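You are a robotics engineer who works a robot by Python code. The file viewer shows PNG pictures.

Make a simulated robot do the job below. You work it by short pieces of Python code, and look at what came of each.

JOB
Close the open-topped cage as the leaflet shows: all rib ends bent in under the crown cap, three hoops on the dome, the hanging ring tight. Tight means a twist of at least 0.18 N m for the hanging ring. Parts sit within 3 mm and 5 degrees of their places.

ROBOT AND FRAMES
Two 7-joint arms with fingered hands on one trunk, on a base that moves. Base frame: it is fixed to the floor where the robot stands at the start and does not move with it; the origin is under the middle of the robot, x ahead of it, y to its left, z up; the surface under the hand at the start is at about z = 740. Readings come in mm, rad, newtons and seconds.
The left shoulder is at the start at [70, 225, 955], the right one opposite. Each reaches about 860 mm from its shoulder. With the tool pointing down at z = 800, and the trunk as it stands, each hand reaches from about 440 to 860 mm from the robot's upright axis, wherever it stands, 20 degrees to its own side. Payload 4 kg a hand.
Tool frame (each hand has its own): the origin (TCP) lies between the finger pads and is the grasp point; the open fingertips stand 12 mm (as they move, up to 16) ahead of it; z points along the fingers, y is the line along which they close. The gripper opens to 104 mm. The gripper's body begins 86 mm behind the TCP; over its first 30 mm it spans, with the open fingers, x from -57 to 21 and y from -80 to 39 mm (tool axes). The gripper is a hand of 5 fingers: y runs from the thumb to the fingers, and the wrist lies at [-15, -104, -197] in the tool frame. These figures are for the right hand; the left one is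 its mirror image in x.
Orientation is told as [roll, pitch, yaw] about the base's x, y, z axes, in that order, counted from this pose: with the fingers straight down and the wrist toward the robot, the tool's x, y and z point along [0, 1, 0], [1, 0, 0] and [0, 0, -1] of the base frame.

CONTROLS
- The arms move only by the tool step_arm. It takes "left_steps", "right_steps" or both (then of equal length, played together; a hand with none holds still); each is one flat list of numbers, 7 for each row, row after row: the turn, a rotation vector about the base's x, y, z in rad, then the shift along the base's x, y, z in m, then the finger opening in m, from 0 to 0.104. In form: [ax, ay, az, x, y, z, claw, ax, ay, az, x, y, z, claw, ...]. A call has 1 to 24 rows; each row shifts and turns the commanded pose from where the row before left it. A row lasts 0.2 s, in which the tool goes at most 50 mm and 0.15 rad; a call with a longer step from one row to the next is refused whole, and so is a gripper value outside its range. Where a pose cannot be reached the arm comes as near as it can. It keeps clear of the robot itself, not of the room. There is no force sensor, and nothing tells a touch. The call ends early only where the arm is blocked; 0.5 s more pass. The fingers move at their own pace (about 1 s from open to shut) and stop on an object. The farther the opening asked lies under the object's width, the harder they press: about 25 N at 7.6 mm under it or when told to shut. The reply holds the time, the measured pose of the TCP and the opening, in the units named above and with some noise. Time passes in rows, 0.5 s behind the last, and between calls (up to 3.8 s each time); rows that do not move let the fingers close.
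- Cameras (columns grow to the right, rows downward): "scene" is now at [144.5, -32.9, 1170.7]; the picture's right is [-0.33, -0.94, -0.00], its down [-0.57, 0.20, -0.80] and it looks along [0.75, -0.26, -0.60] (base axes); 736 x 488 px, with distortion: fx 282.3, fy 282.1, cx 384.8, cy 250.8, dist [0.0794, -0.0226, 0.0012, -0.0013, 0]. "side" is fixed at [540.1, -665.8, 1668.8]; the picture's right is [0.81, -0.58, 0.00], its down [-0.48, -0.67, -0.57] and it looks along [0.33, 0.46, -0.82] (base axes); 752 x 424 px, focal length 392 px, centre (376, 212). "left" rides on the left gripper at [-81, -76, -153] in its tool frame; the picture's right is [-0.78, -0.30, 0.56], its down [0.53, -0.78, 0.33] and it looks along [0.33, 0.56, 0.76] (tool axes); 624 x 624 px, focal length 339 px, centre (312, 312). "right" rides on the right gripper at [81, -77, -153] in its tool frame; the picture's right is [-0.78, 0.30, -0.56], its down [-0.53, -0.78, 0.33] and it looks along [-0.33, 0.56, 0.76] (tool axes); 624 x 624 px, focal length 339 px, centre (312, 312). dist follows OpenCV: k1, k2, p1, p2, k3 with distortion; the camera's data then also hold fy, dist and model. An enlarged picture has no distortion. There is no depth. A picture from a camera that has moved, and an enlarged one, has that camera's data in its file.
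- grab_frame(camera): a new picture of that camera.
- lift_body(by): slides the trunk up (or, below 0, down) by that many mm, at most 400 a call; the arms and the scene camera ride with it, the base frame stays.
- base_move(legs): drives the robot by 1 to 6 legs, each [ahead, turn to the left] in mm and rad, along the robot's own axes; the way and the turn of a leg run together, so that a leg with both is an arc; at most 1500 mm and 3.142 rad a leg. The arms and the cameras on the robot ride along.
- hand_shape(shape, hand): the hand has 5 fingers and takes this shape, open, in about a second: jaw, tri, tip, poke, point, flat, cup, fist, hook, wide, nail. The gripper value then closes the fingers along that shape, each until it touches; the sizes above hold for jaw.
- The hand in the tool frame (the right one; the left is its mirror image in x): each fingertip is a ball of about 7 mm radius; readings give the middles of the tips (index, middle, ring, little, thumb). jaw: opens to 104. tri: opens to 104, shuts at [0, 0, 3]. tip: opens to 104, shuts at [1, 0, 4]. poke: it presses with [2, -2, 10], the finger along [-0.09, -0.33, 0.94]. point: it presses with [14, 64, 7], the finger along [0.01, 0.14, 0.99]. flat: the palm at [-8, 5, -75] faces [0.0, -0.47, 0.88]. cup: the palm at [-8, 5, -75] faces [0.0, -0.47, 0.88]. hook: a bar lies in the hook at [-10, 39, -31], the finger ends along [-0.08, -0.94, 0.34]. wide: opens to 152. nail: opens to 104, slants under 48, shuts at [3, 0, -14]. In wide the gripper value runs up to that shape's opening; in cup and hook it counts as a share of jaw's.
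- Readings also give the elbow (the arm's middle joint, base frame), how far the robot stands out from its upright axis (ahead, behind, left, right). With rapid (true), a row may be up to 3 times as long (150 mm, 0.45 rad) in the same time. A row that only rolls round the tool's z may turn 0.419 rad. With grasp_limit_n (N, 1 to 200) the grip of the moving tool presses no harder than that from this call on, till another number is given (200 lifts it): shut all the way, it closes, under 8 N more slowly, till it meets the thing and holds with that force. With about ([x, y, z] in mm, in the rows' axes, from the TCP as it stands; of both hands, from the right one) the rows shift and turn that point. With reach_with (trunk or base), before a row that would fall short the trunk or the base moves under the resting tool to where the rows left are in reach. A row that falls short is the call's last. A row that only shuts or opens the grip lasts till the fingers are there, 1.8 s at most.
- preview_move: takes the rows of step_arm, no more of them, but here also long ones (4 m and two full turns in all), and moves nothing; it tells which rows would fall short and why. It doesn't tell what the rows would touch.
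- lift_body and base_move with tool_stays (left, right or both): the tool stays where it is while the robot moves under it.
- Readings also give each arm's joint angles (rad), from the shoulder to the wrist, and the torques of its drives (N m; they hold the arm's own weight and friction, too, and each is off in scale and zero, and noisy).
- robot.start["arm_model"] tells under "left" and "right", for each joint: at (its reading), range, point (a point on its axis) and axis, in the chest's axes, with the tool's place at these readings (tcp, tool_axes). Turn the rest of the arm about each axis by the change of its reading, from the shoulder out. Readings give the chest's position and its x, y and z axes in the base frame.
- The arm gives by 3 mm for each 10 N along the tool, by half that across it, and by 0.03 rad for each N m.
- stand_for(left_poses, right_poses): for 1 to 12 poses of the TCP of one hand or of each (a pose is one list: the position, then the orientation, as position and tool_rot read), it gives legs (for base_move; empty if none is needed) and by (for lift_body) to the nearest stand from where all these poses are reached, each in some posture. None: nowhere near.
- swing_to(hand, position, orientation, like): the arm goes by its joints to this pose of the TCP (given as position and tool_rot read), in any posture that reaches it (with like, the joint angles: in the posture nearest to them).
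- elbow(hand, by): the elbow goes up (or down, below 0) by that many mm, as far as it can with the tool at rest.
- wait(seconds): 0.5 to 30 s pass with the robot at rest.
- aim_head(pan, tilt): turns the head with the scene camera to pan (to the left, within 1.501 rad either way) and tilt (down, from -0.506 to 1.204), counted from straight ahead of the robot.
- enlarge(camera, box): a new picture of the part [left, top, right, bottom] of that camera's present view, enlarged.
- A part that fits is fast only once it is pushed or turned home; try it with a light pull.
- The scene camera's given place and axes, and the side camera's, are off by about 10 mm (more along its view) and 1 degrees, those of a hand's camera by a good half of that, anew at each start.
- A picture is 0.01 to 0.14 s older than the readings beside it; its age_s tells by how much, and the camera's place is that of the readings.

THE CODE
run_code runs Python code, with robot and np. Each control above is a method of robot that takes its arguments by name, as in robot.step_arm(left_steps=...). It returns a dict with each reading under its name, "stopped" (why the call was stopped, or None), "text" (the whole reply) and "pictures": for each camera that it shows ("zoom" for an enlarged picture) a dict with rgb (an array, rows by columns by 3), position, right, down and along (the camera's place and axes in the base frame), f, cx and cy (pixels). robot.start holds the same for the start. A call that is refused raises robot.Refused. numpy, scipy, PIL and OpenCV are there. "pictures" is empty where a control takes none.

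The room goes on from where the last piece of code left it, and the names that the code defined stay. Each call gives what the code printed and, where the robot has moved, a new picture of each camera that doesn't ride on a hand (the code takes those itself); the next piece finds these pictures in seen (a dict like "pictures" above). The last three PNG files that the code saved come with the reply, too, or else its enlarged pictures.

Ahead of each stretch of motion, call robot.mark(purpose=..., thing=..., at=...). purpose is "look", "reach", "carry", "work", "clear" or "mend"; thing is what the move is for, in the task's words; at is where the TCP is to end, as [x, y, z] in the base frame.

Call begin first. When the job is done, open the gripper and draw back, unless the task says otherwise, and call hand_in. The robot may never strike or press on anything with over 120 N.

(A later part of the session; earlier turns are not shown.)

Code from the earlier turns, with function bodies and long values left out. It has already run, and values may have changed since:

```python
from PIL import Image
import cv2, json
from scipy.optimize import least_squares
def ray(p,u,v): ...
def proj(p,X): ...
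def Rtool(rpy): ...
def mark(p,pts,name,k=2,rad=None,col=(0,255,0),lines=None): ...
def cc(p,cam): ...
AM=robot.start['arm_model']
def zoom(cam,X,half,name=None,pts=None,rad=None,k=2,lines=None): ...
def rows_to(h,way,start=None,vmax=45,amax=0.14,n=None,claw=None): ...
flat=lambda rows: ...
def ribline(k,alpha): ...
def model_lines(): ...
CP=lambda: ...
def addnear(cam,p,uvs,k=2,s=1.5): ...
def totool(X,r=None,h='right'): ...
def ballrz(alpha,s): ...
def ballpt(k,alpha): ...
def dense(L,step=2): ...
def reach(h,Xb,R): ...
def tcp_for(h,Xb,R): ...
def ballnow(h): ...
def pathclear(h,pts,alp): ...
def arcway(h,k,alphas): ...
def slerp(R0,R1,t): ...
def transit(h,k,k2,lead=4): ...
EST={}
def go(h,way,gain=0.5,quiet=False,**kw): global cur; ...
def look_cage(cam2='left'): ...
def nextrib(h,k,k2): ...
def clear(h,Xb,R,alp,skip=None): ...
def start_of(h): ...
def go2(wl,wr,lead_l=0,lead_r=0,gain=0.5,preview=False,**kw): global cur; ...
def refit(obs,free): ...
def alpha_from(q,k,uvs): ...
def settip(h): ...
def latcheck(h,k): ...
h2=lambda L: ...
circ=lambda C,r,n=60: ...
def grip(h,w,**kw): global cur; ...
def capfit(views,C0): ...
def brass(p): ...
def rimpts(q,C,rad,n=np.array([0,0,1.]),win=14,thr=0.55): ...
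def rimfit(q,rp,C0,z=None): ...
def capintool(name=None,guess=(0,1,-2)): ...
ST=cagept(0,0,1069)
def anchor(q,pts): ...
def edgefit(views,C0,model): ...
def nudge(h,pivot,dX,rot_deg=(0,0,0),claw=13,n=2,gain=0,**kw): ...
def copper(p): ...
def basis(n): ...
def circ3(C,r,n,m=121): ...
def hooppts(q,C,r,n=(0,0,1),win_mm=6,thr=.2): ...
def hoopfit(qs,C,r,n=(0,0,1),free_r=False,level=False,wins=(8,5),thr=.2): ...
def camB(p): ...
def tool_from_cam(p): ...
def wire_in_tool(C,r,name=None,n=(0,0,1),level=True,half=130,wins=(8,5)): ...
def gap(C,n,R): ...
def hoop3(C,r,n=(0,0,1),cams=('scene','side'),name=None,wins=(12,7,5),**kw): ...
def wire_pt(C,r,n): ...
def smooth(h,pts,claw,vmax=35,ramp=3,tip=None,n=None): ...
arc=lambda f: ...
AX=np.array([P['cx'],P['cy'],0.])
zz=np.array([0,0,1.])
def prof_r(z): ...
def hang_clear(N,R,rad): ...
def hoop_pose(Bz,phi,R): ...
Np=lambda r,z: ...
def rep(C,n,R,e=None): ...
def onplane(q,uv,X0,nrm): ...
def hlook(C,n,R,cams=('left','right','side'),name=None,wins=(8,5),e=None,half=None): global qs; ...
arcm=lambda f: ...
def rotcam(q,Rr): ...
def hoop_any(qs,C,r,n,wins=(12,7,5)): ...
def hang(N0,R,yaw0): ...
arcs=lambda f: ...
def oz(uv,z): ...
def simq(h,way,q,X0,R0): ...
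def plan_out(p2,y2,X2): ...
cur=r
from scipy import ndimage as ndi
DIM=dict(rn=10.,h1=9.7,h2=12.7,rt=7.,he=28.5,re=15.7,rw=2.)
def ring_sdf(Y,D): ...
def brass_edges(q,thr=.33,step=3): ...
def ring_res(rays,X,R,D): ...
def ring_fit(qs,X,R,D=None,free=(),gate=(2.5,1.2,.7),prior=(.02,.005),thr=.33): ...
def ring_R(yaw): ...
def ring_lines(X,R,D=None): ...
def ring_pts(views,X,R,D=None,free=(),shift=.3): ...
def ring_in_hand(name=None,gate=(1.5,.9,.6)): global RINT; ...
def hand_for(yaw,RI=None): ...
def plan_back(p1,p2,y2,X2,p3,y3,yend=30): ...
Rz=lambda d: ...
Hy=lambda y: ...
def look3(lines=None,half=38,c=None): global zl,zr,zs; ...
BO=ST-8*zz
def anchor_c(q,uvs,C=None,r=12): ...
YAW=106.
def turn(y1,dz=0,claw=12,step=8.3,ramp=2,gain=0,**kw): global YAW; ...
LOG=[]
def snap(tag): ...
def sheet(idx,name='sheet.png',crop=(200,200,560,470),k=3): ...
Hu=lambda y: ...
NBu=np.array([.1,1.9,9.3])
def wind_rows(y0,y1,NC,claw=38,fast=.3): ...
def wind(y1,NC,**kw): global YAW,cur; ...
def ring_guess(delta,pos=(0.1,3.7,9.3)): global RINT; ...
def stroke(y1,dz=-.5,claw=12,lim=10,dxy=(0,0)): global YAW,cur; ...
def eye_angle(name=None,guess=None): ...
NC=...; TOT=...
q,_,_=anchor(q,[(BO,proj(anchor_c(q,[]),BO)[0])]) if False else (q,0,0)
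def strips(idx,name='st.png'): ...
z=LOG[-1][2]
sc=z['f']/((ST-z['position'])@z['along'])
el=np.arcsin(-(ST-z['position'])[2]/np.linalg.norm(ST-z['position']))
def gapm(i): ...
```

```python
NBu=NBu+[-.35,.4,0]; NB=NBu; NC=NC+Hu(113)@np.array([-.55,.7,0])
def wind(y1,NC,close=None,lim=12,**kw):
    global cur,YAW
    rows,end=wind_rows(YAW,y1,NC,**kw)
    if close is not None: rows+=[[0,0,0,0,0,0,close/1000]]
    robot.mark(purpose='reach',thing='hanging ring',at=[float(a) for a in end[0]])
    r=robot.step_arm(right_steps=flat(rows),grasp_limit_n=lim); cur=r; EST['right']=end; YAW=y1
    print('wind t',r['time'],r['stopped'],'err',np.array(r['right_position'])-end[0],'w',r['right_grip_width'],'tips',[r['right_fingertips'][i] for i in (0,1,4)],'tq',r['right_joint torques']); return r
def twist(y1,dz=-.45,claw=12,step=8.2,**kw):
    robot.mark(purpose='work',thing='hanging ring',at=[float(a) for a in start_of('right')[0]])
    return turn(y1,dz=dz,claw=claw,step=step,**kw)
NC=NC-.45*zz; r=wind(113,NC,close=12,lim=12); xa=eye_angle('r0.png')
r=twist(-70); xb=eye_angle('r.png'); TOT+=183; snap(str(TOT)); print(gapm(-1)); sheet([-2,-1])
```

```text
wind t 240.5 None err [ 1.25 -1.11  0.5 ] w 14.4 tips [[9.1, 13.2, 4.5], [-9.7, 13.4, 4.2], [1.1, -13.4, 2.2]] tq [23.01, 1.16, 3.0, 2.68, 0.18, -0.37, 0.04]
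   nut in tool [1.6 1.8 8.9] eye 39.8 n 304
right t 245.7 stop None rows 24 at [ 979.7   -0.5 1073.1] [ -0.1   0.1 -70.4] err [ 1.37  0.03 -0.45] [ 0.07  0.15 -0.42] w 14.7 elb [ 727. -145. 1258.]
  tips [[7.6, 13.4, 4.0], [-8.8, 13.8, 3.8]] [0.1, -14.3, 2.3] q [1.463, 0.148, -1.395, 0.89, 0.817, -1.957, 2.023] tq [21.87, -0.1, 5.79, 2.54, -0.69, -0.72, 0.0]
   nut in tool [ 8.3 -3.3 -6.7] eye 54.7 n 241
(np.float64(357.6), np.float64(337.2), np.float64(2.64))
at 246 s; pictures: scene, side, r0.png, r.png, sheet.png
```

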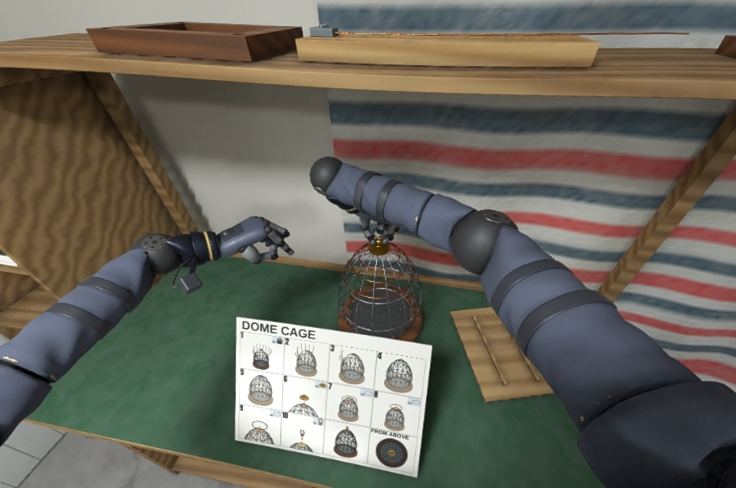

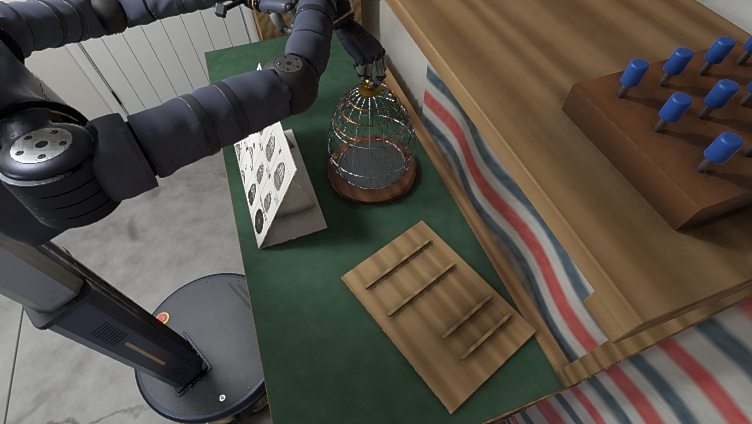

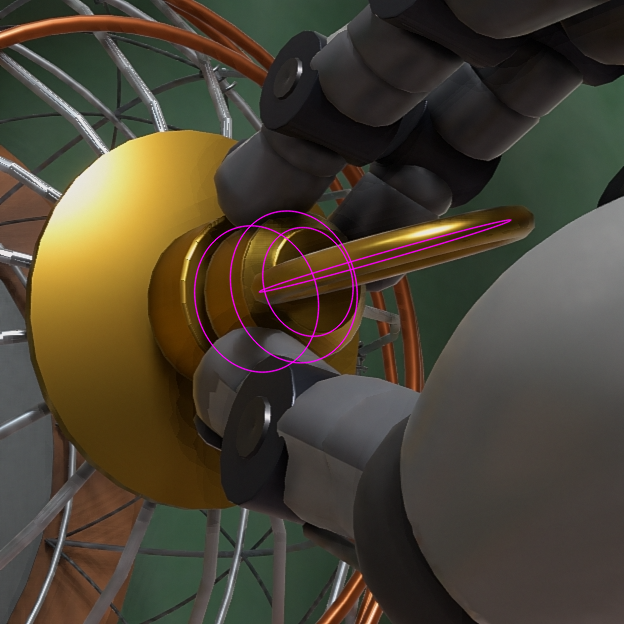

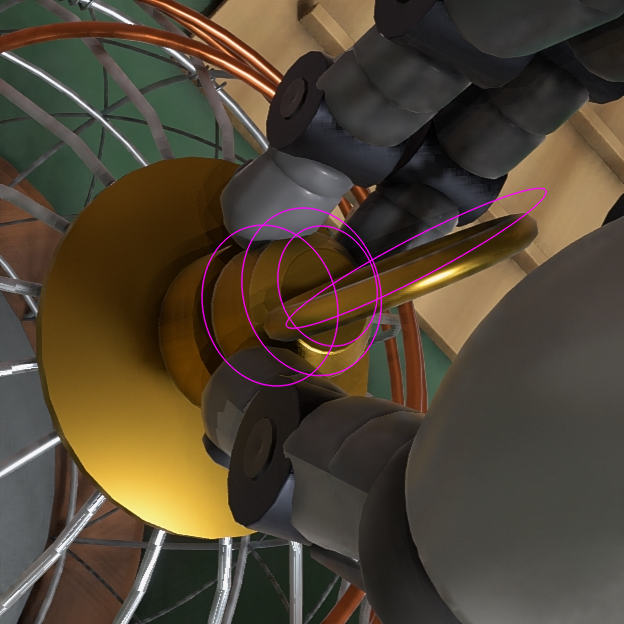

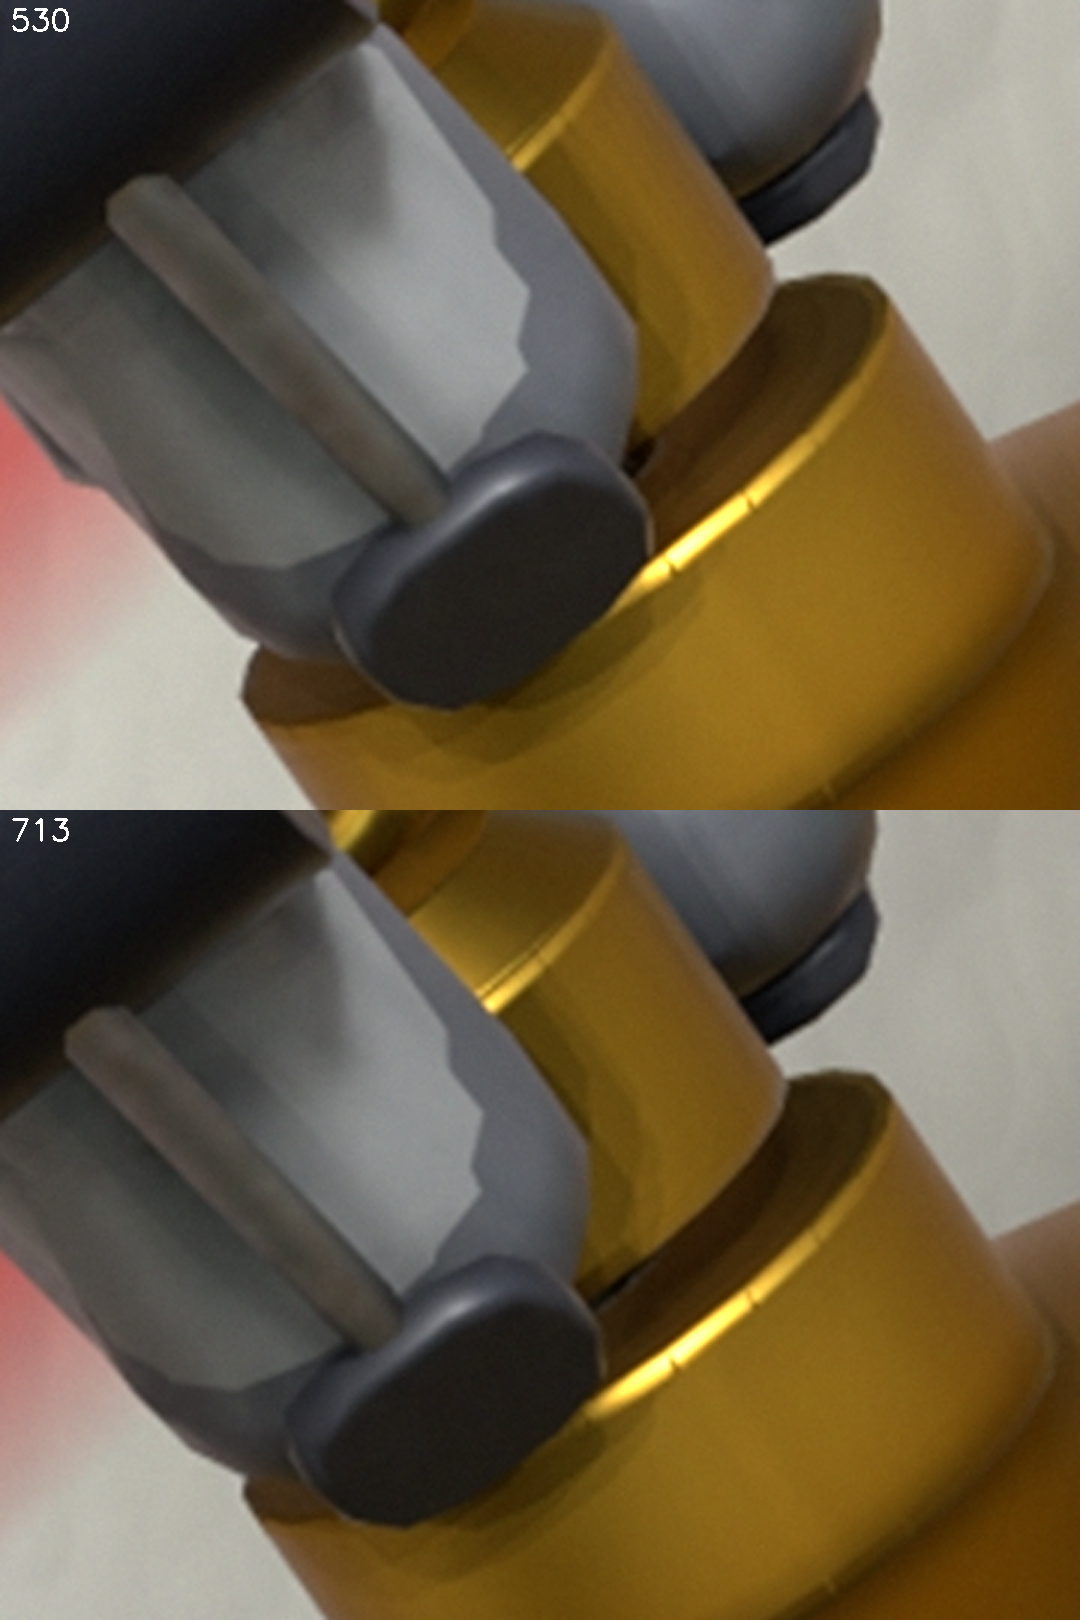

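```python
def eye_angle(name=None,lo=-60,hi=120):
    z=zoom('right',np.array(cur['right_position'])+Rtool(cur['right_tool_rot'])@[0,0,-5],40); Xt,Rt=tool_from_cam(z); q=cc(z,'right')
    uv,_=brass_edges(q); d=np.array([ray(q,*u)[1] for u in uv]); o=np.array(q['position'],float); t=np.linspace(0,2*np.pi,160,endpoint=False)
    def pose(x): return Xt+Rt@[x[0],x[1],8.7],Rt@Hu(0).T@ring_R(x[2])
    def res(x):
        X,R=pose(x); Cc=X+R[:,2]*DIM['he']+DIM['re']*(np.cos(t)[:,None]*R[:,0]+np.sin(t)[:,None]*R[:,2])-o
        return np.sqrt(np.maximum((Cc**2).sum(1)[None]-(d@Cc.T)**2,0)).min(1)-DIM['rw']
    cand=sorted([(-np.exp(-(res([a,b,c])/.5)**2).sum(),[a,b,c]) for c in np.arange(lo,hi,4.) for a in (-1,0,1,2) for b in (.5,1.5,2.5,3.5)],key=lambda t:t[0])
    x=np.array(cand[0][1],float); xs=x.copy()
    for g in (1.,.6):
        k=np.abs(res(x))<g; x=least_squares(lambda x:np.r_[res(x)[k],(x-xs)[:2]*.5],x,loss='soft_l1',f_scale=.15).x
    print('   nut in tool',x[:2].round(1),'eye',round(x[2],1),'n',int(k.sum()))
    if name: mark(q,None,name,k=1,lines=ring_lines(*pose(x)))
    return x
xb=eye_angle('r0.png',20,100); g0=gapm(-1)[2]
for i in range(3):
    NC=NC-.45*zz; r=wind(113,NC,close=12,lim=12)
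    if r['stopped']: break
    d0=xb[2]-3
    r=twist(-70); xb=eye_angle('r.png',20,120); TOT+=183; snap(str(TOT)); g1=gapm(-1)[2]; print('gap',g1,'slip',xb[2]-d0)
    if r['stopped'] or abs(xb[2]-d0)>20 or g0-g1<.25 or xb[2]>72: print('halt'); break
    g0=g1
sheet([-2,-1]); mark(cc(LOG[-1][2],'scene'),None,'s.png',k=1)
```

```text
nut in tool [0.7 0.4] eye 44.4 n 204
wind t 251.8 None err [ 1.05 -0.71  0.85] w 17.6 tips [[8.4, 15.2, 2.5], [-8.7, 14.6, 2.7], [0.4, -12.6, 2.1]] tq [22.94, 1.47, 3.58, 2.97, 0.45, -0.28, 0.06]
right t 257.1 stop None rows 24 at [ 978.7   -1.5 1073.2] [  0.   -0.3 -70.3] err [ 0.37 -0.97  0.1 ] [-0.27 -0.1  -0.3 ] w 16.4 elb [ 730. -141. 1264.]
  tips [[9.1, 13.1, 2.8], [-9.0, 14.0, 3.0]] [1.1, -13.8, 1.7] q [1.484, 0.154, -1.447, 0.895, 0.864, -1.941, 2.042] tq [22.55, 0.42, 6.22, 1.35, -1.01, -0.4, 0.16]
   nut in tool [-0.3  2.8] eye 64.3 n 158
gap 2.18 slip 22.943260583885284
halt
at 257 s; pictures: scene, side, r.png, sheet.png, s.png
```

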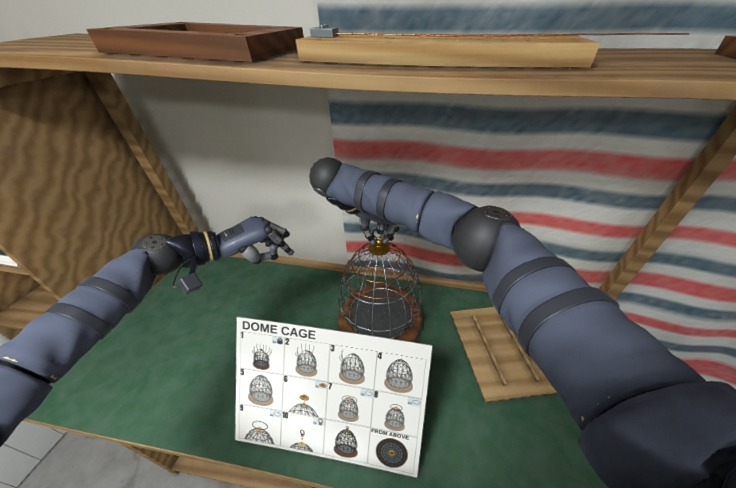

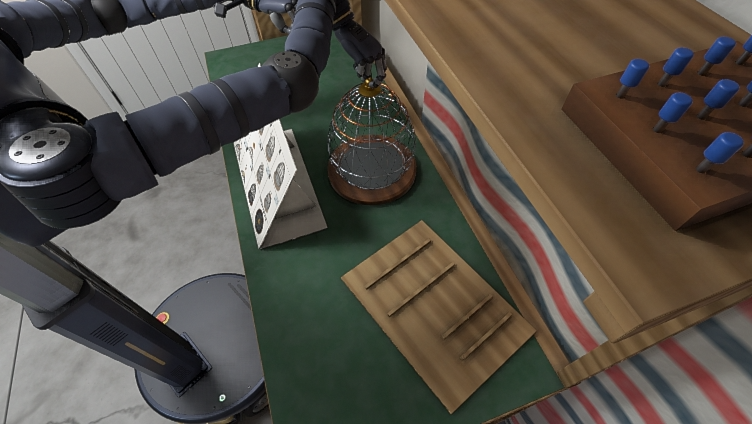

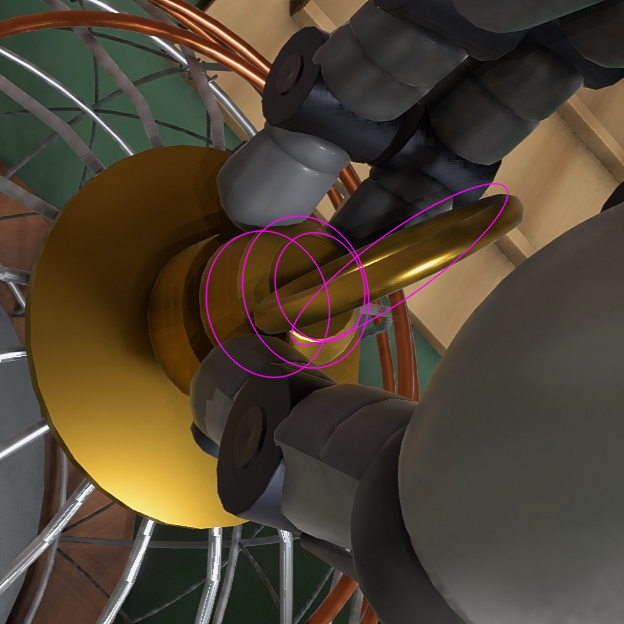

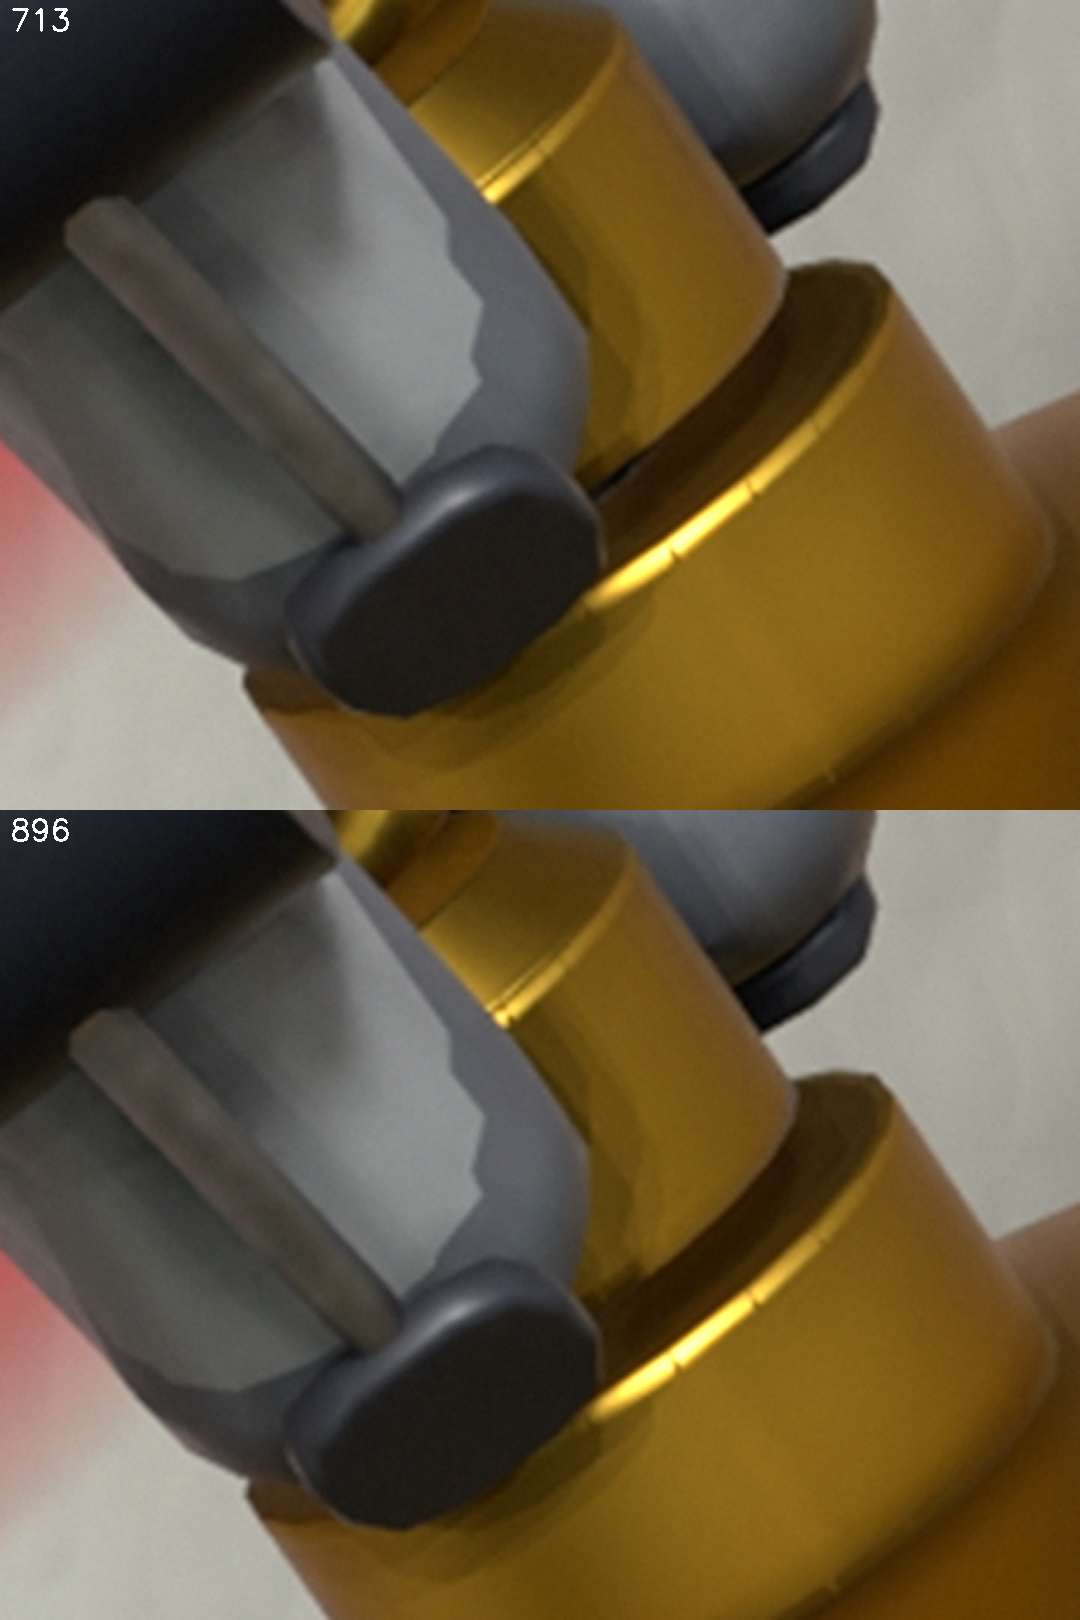

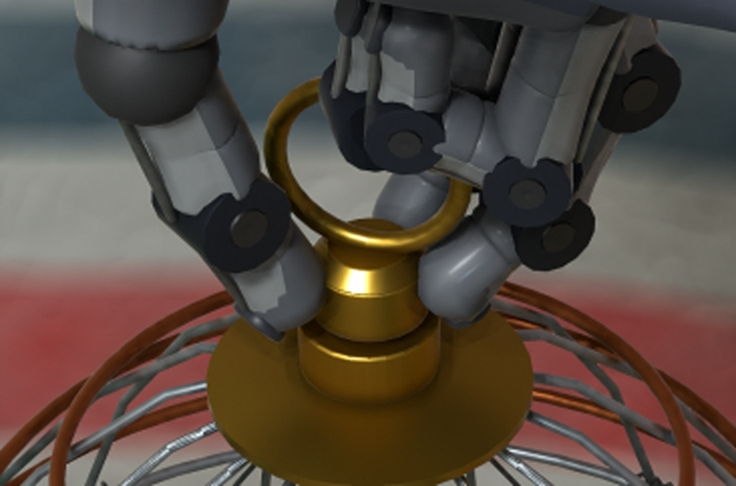

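```python
g0=gapm(-1)[2]
for i in range(2):
    NC=NC-.45*zz; r=wind(113,NC,close=12,lim=12)
    if r['stopped']: break
    r=twist(-70); TOT+=183; snap(str(TOT)); g1=gapm(-1)[2]; print('gap',g1)
    if r['stopped'] or g0-g1<.3: print('halt'); break
    g0=g1
sheet([-2,-1]); Image.fromarray(np.vstack([LOG[-2][2]['rgb'],LOG[-1][2]['rgb']])).save('s.png')
zoom('right',np.array(cur['right_position'])+5*zz,40,'r.png',k=1);
```

```text
wind t 263.6 None err [ 0.05 -0.41  1.5 ] w 15.3 tips [[9.5, 14.1, 4.4], [-8.9, 15.3, 4.1], [-0.3, -11.1, 3.0]] tq [23.47, 1.39, 3.42, 2.05, 0.18, -0.47, 0.0]
right t 268.8 stop None rows 24 at [ 977.9   -0.8 1075.1] [  0.   -0.3 -70.3] err [-0.43 -0.27  2.45] [-0.27 -0.1  -0.3 ] w 14.2 elb [ 729. -145. 1269.]
  tips [[9.5, 14.1, 4.4], [-8.7, 14.3, 4.5]] [0.3, -14.5, 3.6] q [1.496, 0.154, -1.466, 0.895, 0.885, -1.936, 2.044] tq [22.09, 1.6, 5.7, 1.05, -1.12, -0.7, 0.11]
gap 1.68
wind t 274.9 None err [ 1.55 -0.71  2.55] w 19.3 tips [[8.7, 15.1, 4.2], [-8.7, 16.1, 2.9], [0.0, -13.4, 2.0]] tq [23.15, 2.46, 3.8, 2.34, 0.3, -0.08, 0.04]
right t 280.2 stop None rows 24 at [ 977.1   -2.2 1077.3] [ -0.2   0.1 -70.6] err [-1.23 -1.67  5.1 ] [-0.    0.18 -0.65] w 13.7 elb [ 728. -143. 1272.]
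  tips [[8.9, 13.7, 3.5], [-8.3, 13.5, 2.8]] [-0.2, -13.5, 2.5] q [1.52, 0.157, -1.525, 0.892, 0.951, -1.913, 2.065] tq [19.85, 1.28, 4.69, -0.08, -1.2, -0.38, 0.09]
gap 1.21
at 280 s; pictures: scene, side, sheet.png, s.png, r.png
```

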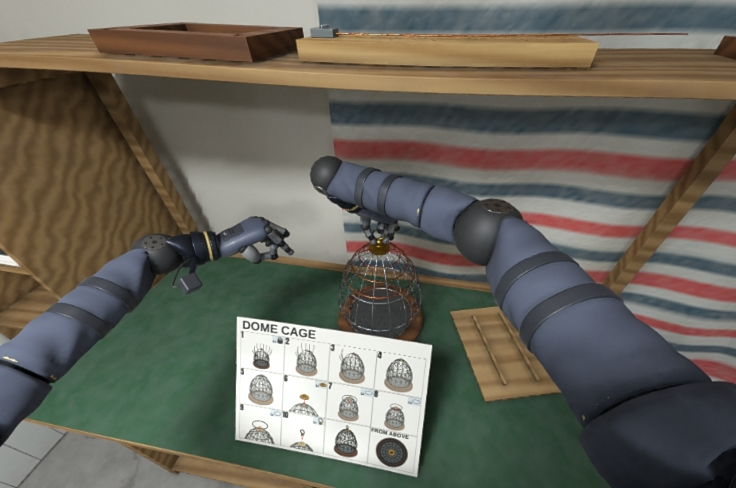

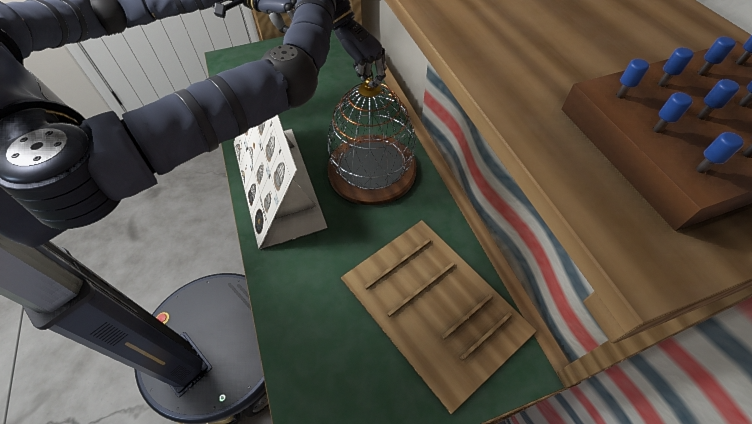

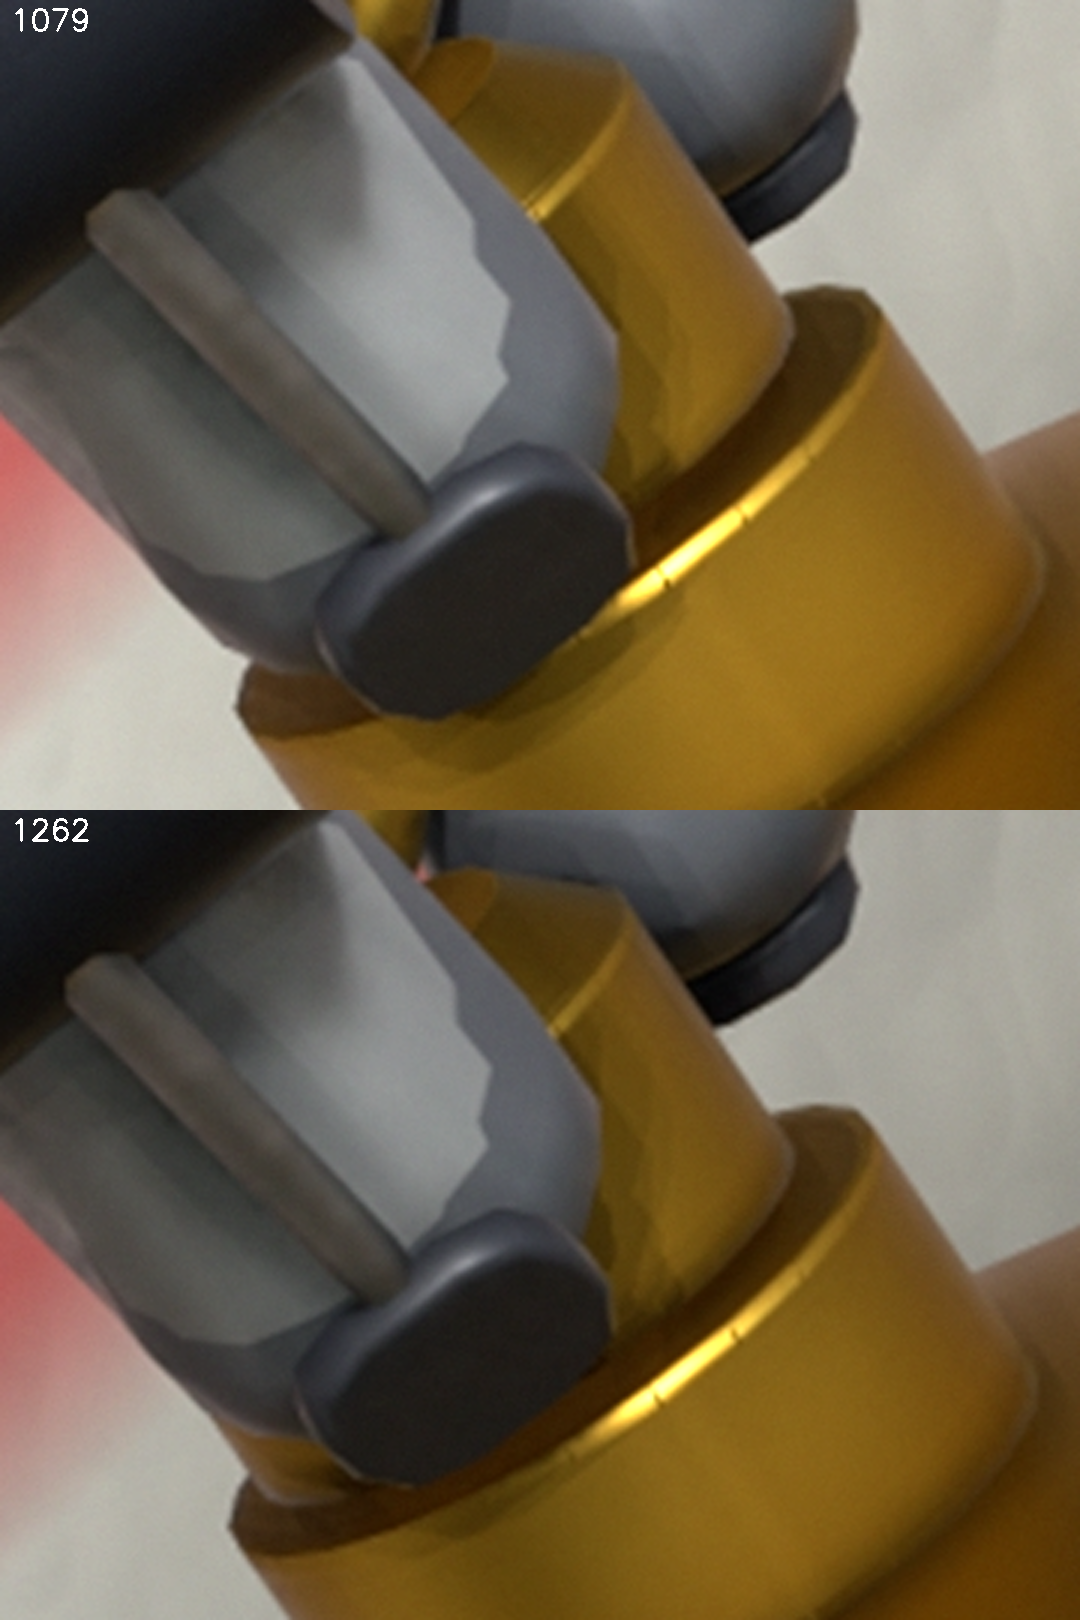

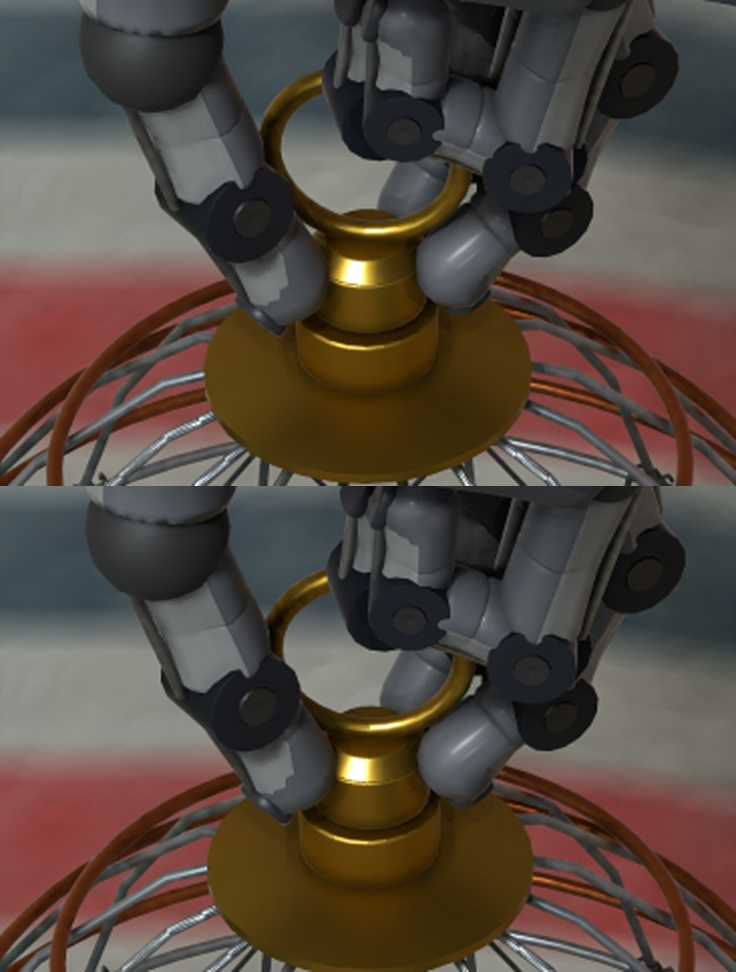

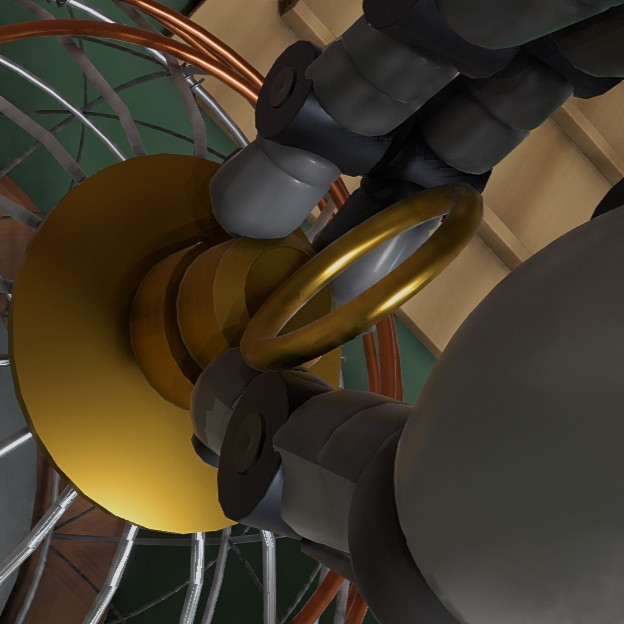

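```python
NC=NC-.45*zz-2.3*zz; r=wind(30,NC)
snap('open30')
ring_guess(-32,(0.3,2.7,9.3)); xa=eye_angle('r.png',-60,0)
zl=zoom('left',AX+1080*zz,38,'l.png',k=2); zs=zoom('scene',AX+1080*zz,38,'s.png',k=2)
print(r['right_position'],gapm(-1))
p7,a7=np.array(AM['right']['point'][6]),np.array(AM['right']['axis'][6]); Ta=np.array(AM['right']['tool_axes']); print(Ta@a7,Ta@(p7-np.array(AM['right']['tcp'])))
```

```text
wind t 284.0 None err [ 1.04 -2.09  3.4 ] w 28.6 tips [[8.7, 19.3, 3.9], [-8.7, 19.5, 3.9], [0.5, -19.7, 1.5]] tq [19.12, 1.26, 8.72, 1.12, -0.53, 0.38, 0.09]
   nut in tool [2.4 3. ] eye -36.4 n 372
[977.8, -5.8, 1073.3] (np.float64(369.9), np.float64(356.3), np.float64(1.23))
[0.  0.6 0.8] [ -14.99  -71.33 -153.32]
at 284 s; pictures: scene, side, r.png, l.png, s.png
```

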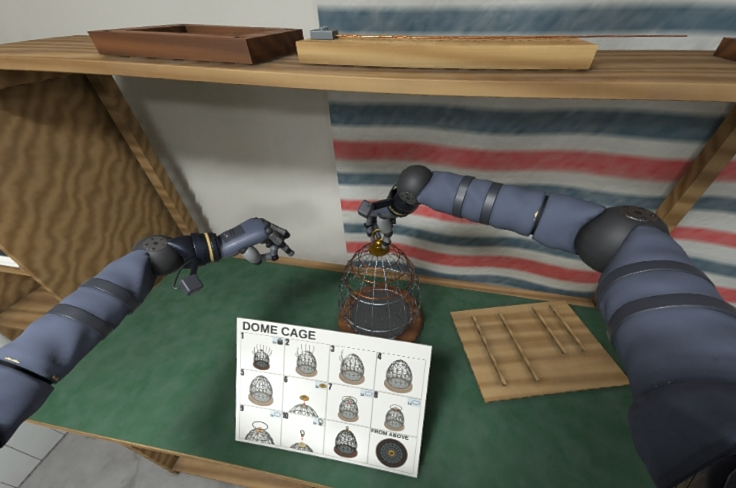

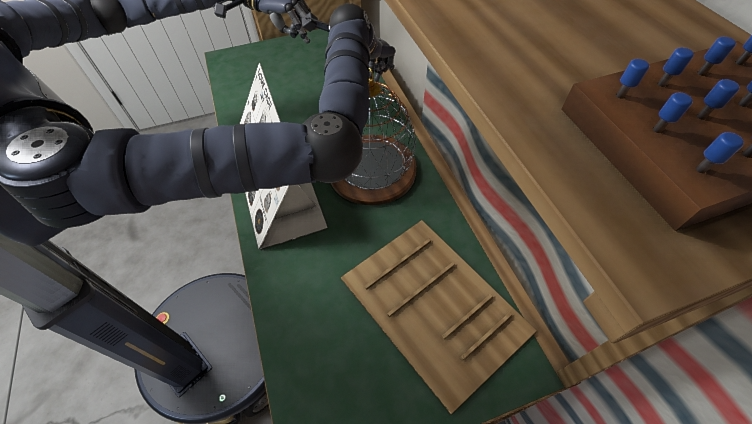

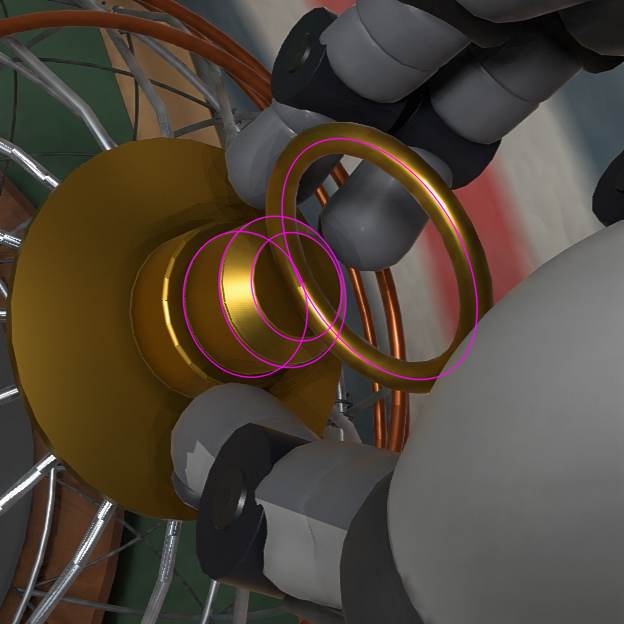

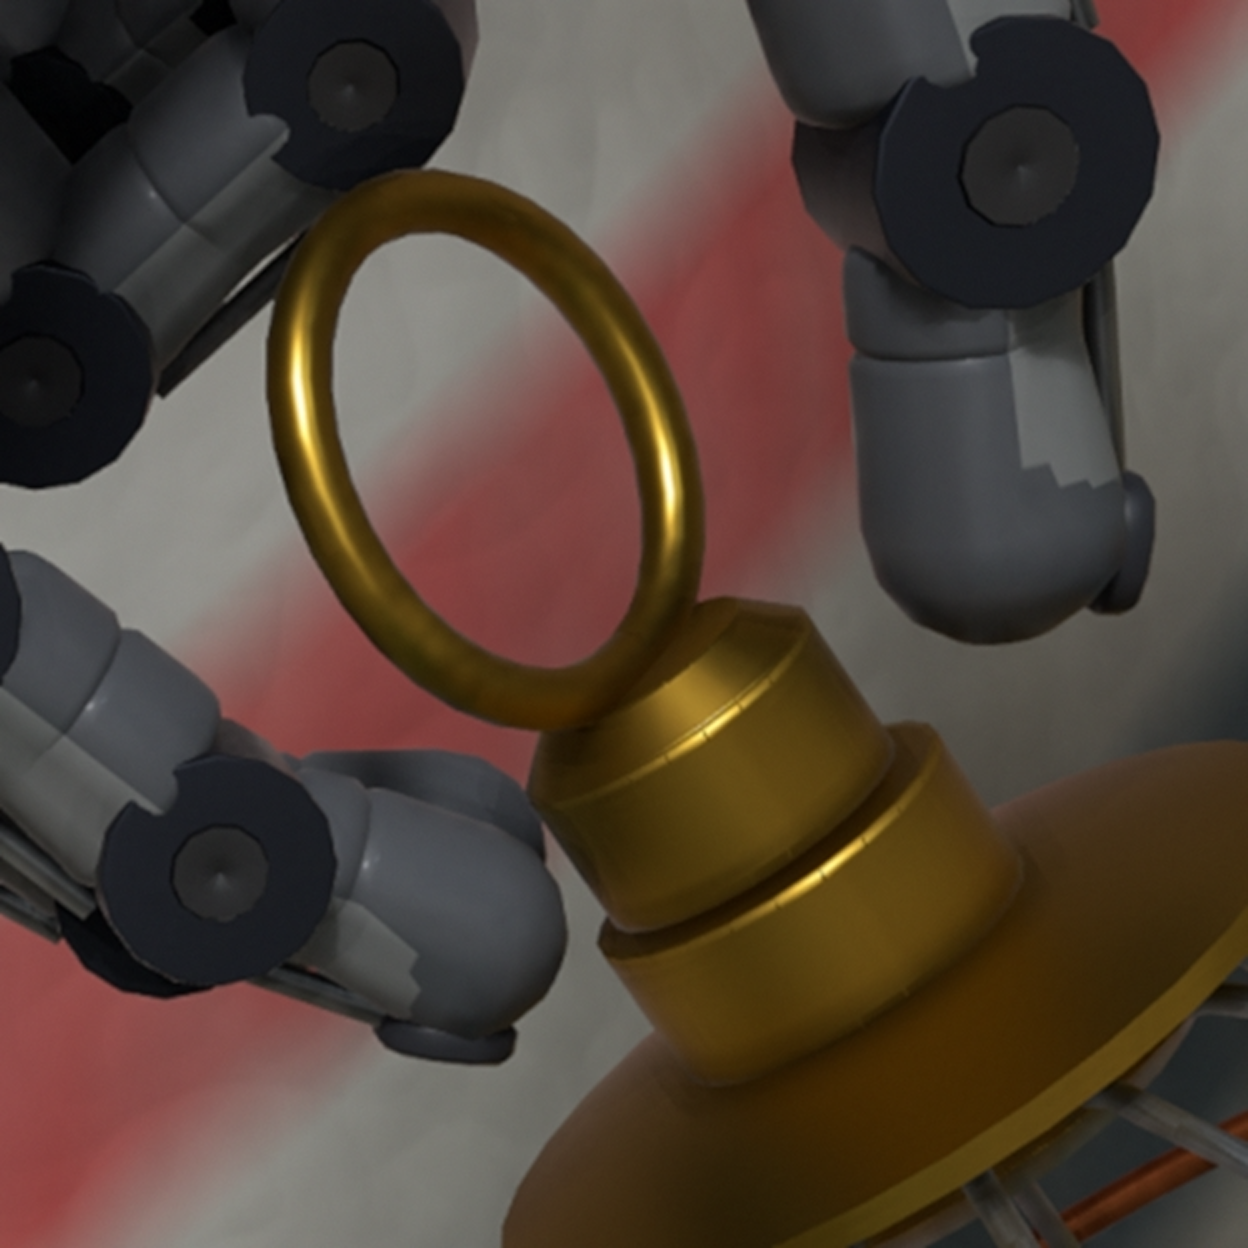

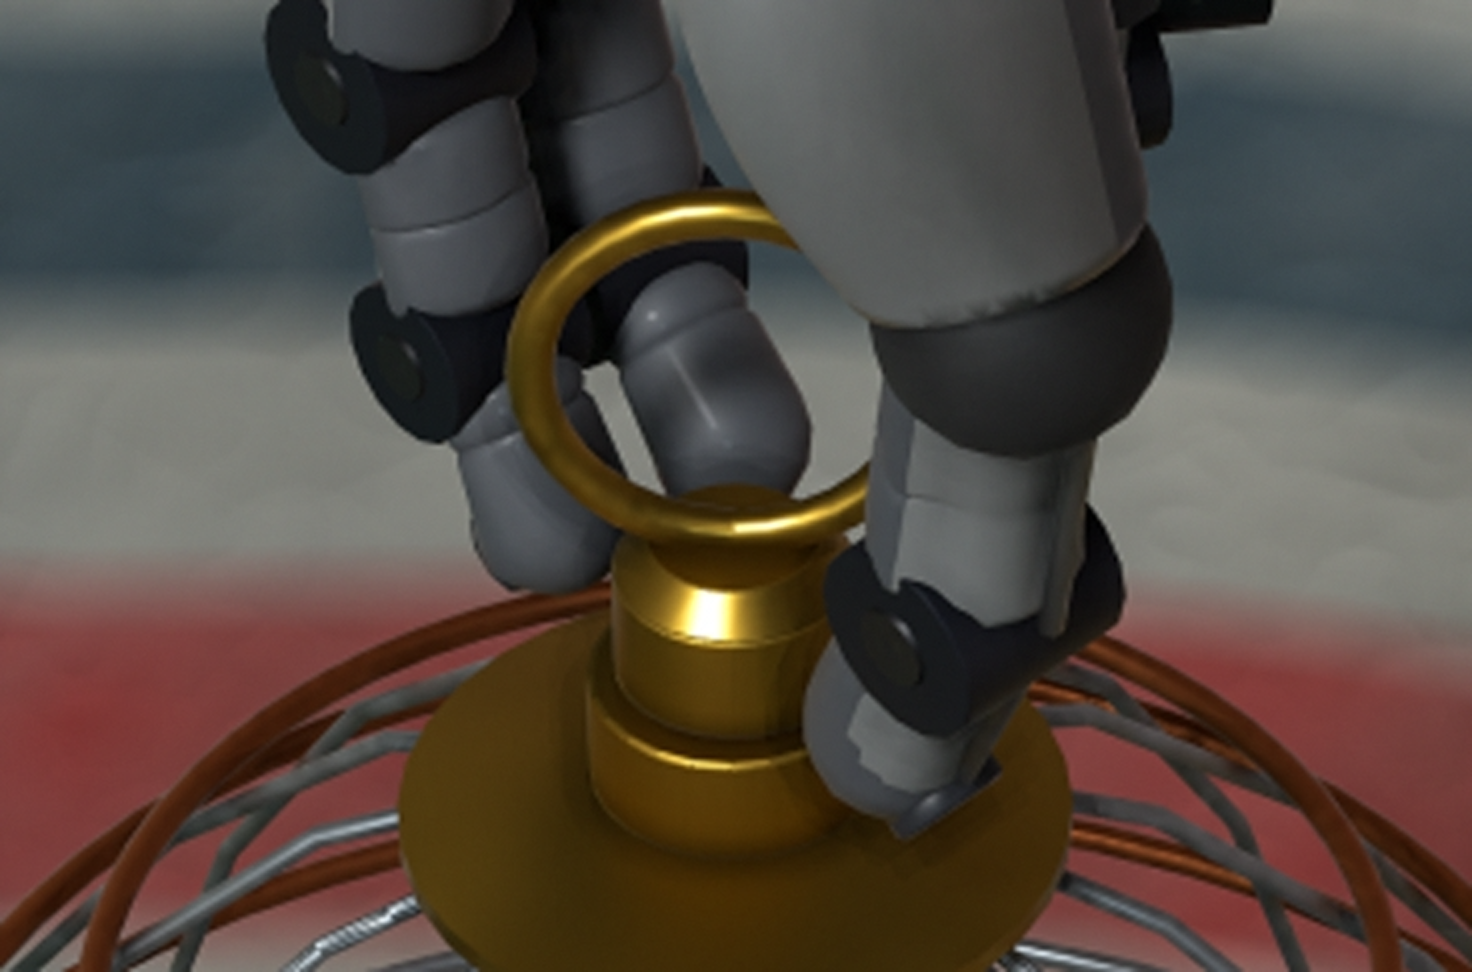

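```python
def recentre(dtool):
    """shift the open hand by dtool (tool axes) and carry the turning centre along"""
    global NC
    X0,R0=start_of('right'); X1=X0+R0@np.array(dtool,float); NC=X1+R0@NB
    return rows_to('right',[(X1,R0,26)],start=(X0,R0),n=1),(X1,R0)
def grip_turn(dtool,y1,dz,lim=12,claw=12,step=8.5):
    global cur,YAW,NC
    rows,(X0,R0)=recentre(dtool); N=X0+R0@NB; d=y1-YAW; n=int(np.ceil(abs(d)/step))+1
    w=np.minimum(1,np.minimum(np.arange(1,n+1),np.arange(n,0,-1))/2); u=np.cumsum(w)/w.sum()
    way=[(N+dz*zz*t-Rz(d*t)@R0@NB,Rz(d*t)@R0,claw,50) for t in u]
    pre=rows+[[0,0,0,0,0,0,claw/1000]]; trn=rows_to('right',way,start=(X0,R0),n=1)
    robot.mark(purpose='work',thing='hanging ring',at=[float(a) for a in way[-1][0]])
    for part in ([pre+trn] if len(pre+trn)<=24 else [pre,trn]):
        r=robot.step_arm(right_steps=flat(part),grasp_limit_n=lim)
        if r['stopped']: break
    cur=r; EST['right']=way[-1][:2]; YAW=y1; NC=NC+dz*zz
    print('stroke t',r['time'],r['stopped'],'at',r['right_position'],np.degrees(r['right_tool_rot']).round(1),'w',r['right_grip_width'],'tips',[r['right_fingertips'][i] for i in (0,1,4)],'\n   q',r['right_joint angles'],'tq',r['right_joint torques']); return r
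r=grip_turn((1.1,.5,.5),-70,-.3); TOT+=100; snap(str(TOT)); print('gap',gapm(-1))
r=wind(113,NC); print(r['right_position'],r['right_joint angles'],r['right_elbow']); snap('open'); xa=eye_angle('r.png',-60,0)
sheet([-2]); Image.fromarray(np.vstack([LOG[-2][2]['rgb'],LOG[-1][2]['rgb']])).save('s.png')
```

```text
stroke t 288.1 None at [978.4, -2.3, 1072.0] [  0.1  -0.2 -70.4] w 15.1 tips [[8.8, 14.3, 4.8], [-9.3, 12.1, 2.9], [0.5, -13.4, 2.7]] 
   q [1.531, 0.157, -1.55, 0.897, 0.972, -1.908, 2.072] tq [21.52, -0.13, 5.89, 0.57, -0.94, -0.01, 0.09]
gap (np.float64(337.4), np.float64(324.4), np.float64(1.1))
wind t 293.7 None err [ 0.57 -0.61  4.5 ] w 28.0 tips [[8.6, 22.4, 4.0], [-8.7, 21.9, 3.6], [-0.4, -23.2, 2.7]] tq [22.56, 0.32, 3.35, 2.67, 0.48, -0.3, 0.06]
[980.0, -4.4, 1073.6] [1.499, 0.187, -1.257, 0.257, 1.904, -1.66, -1.676] [730.0, -156.9, 1277.0]
   nut in tool [1.4 3.1] eye -30.7 n 318
at 294 s; pictures: scene, side, r.png, sheet.png, s.png
```

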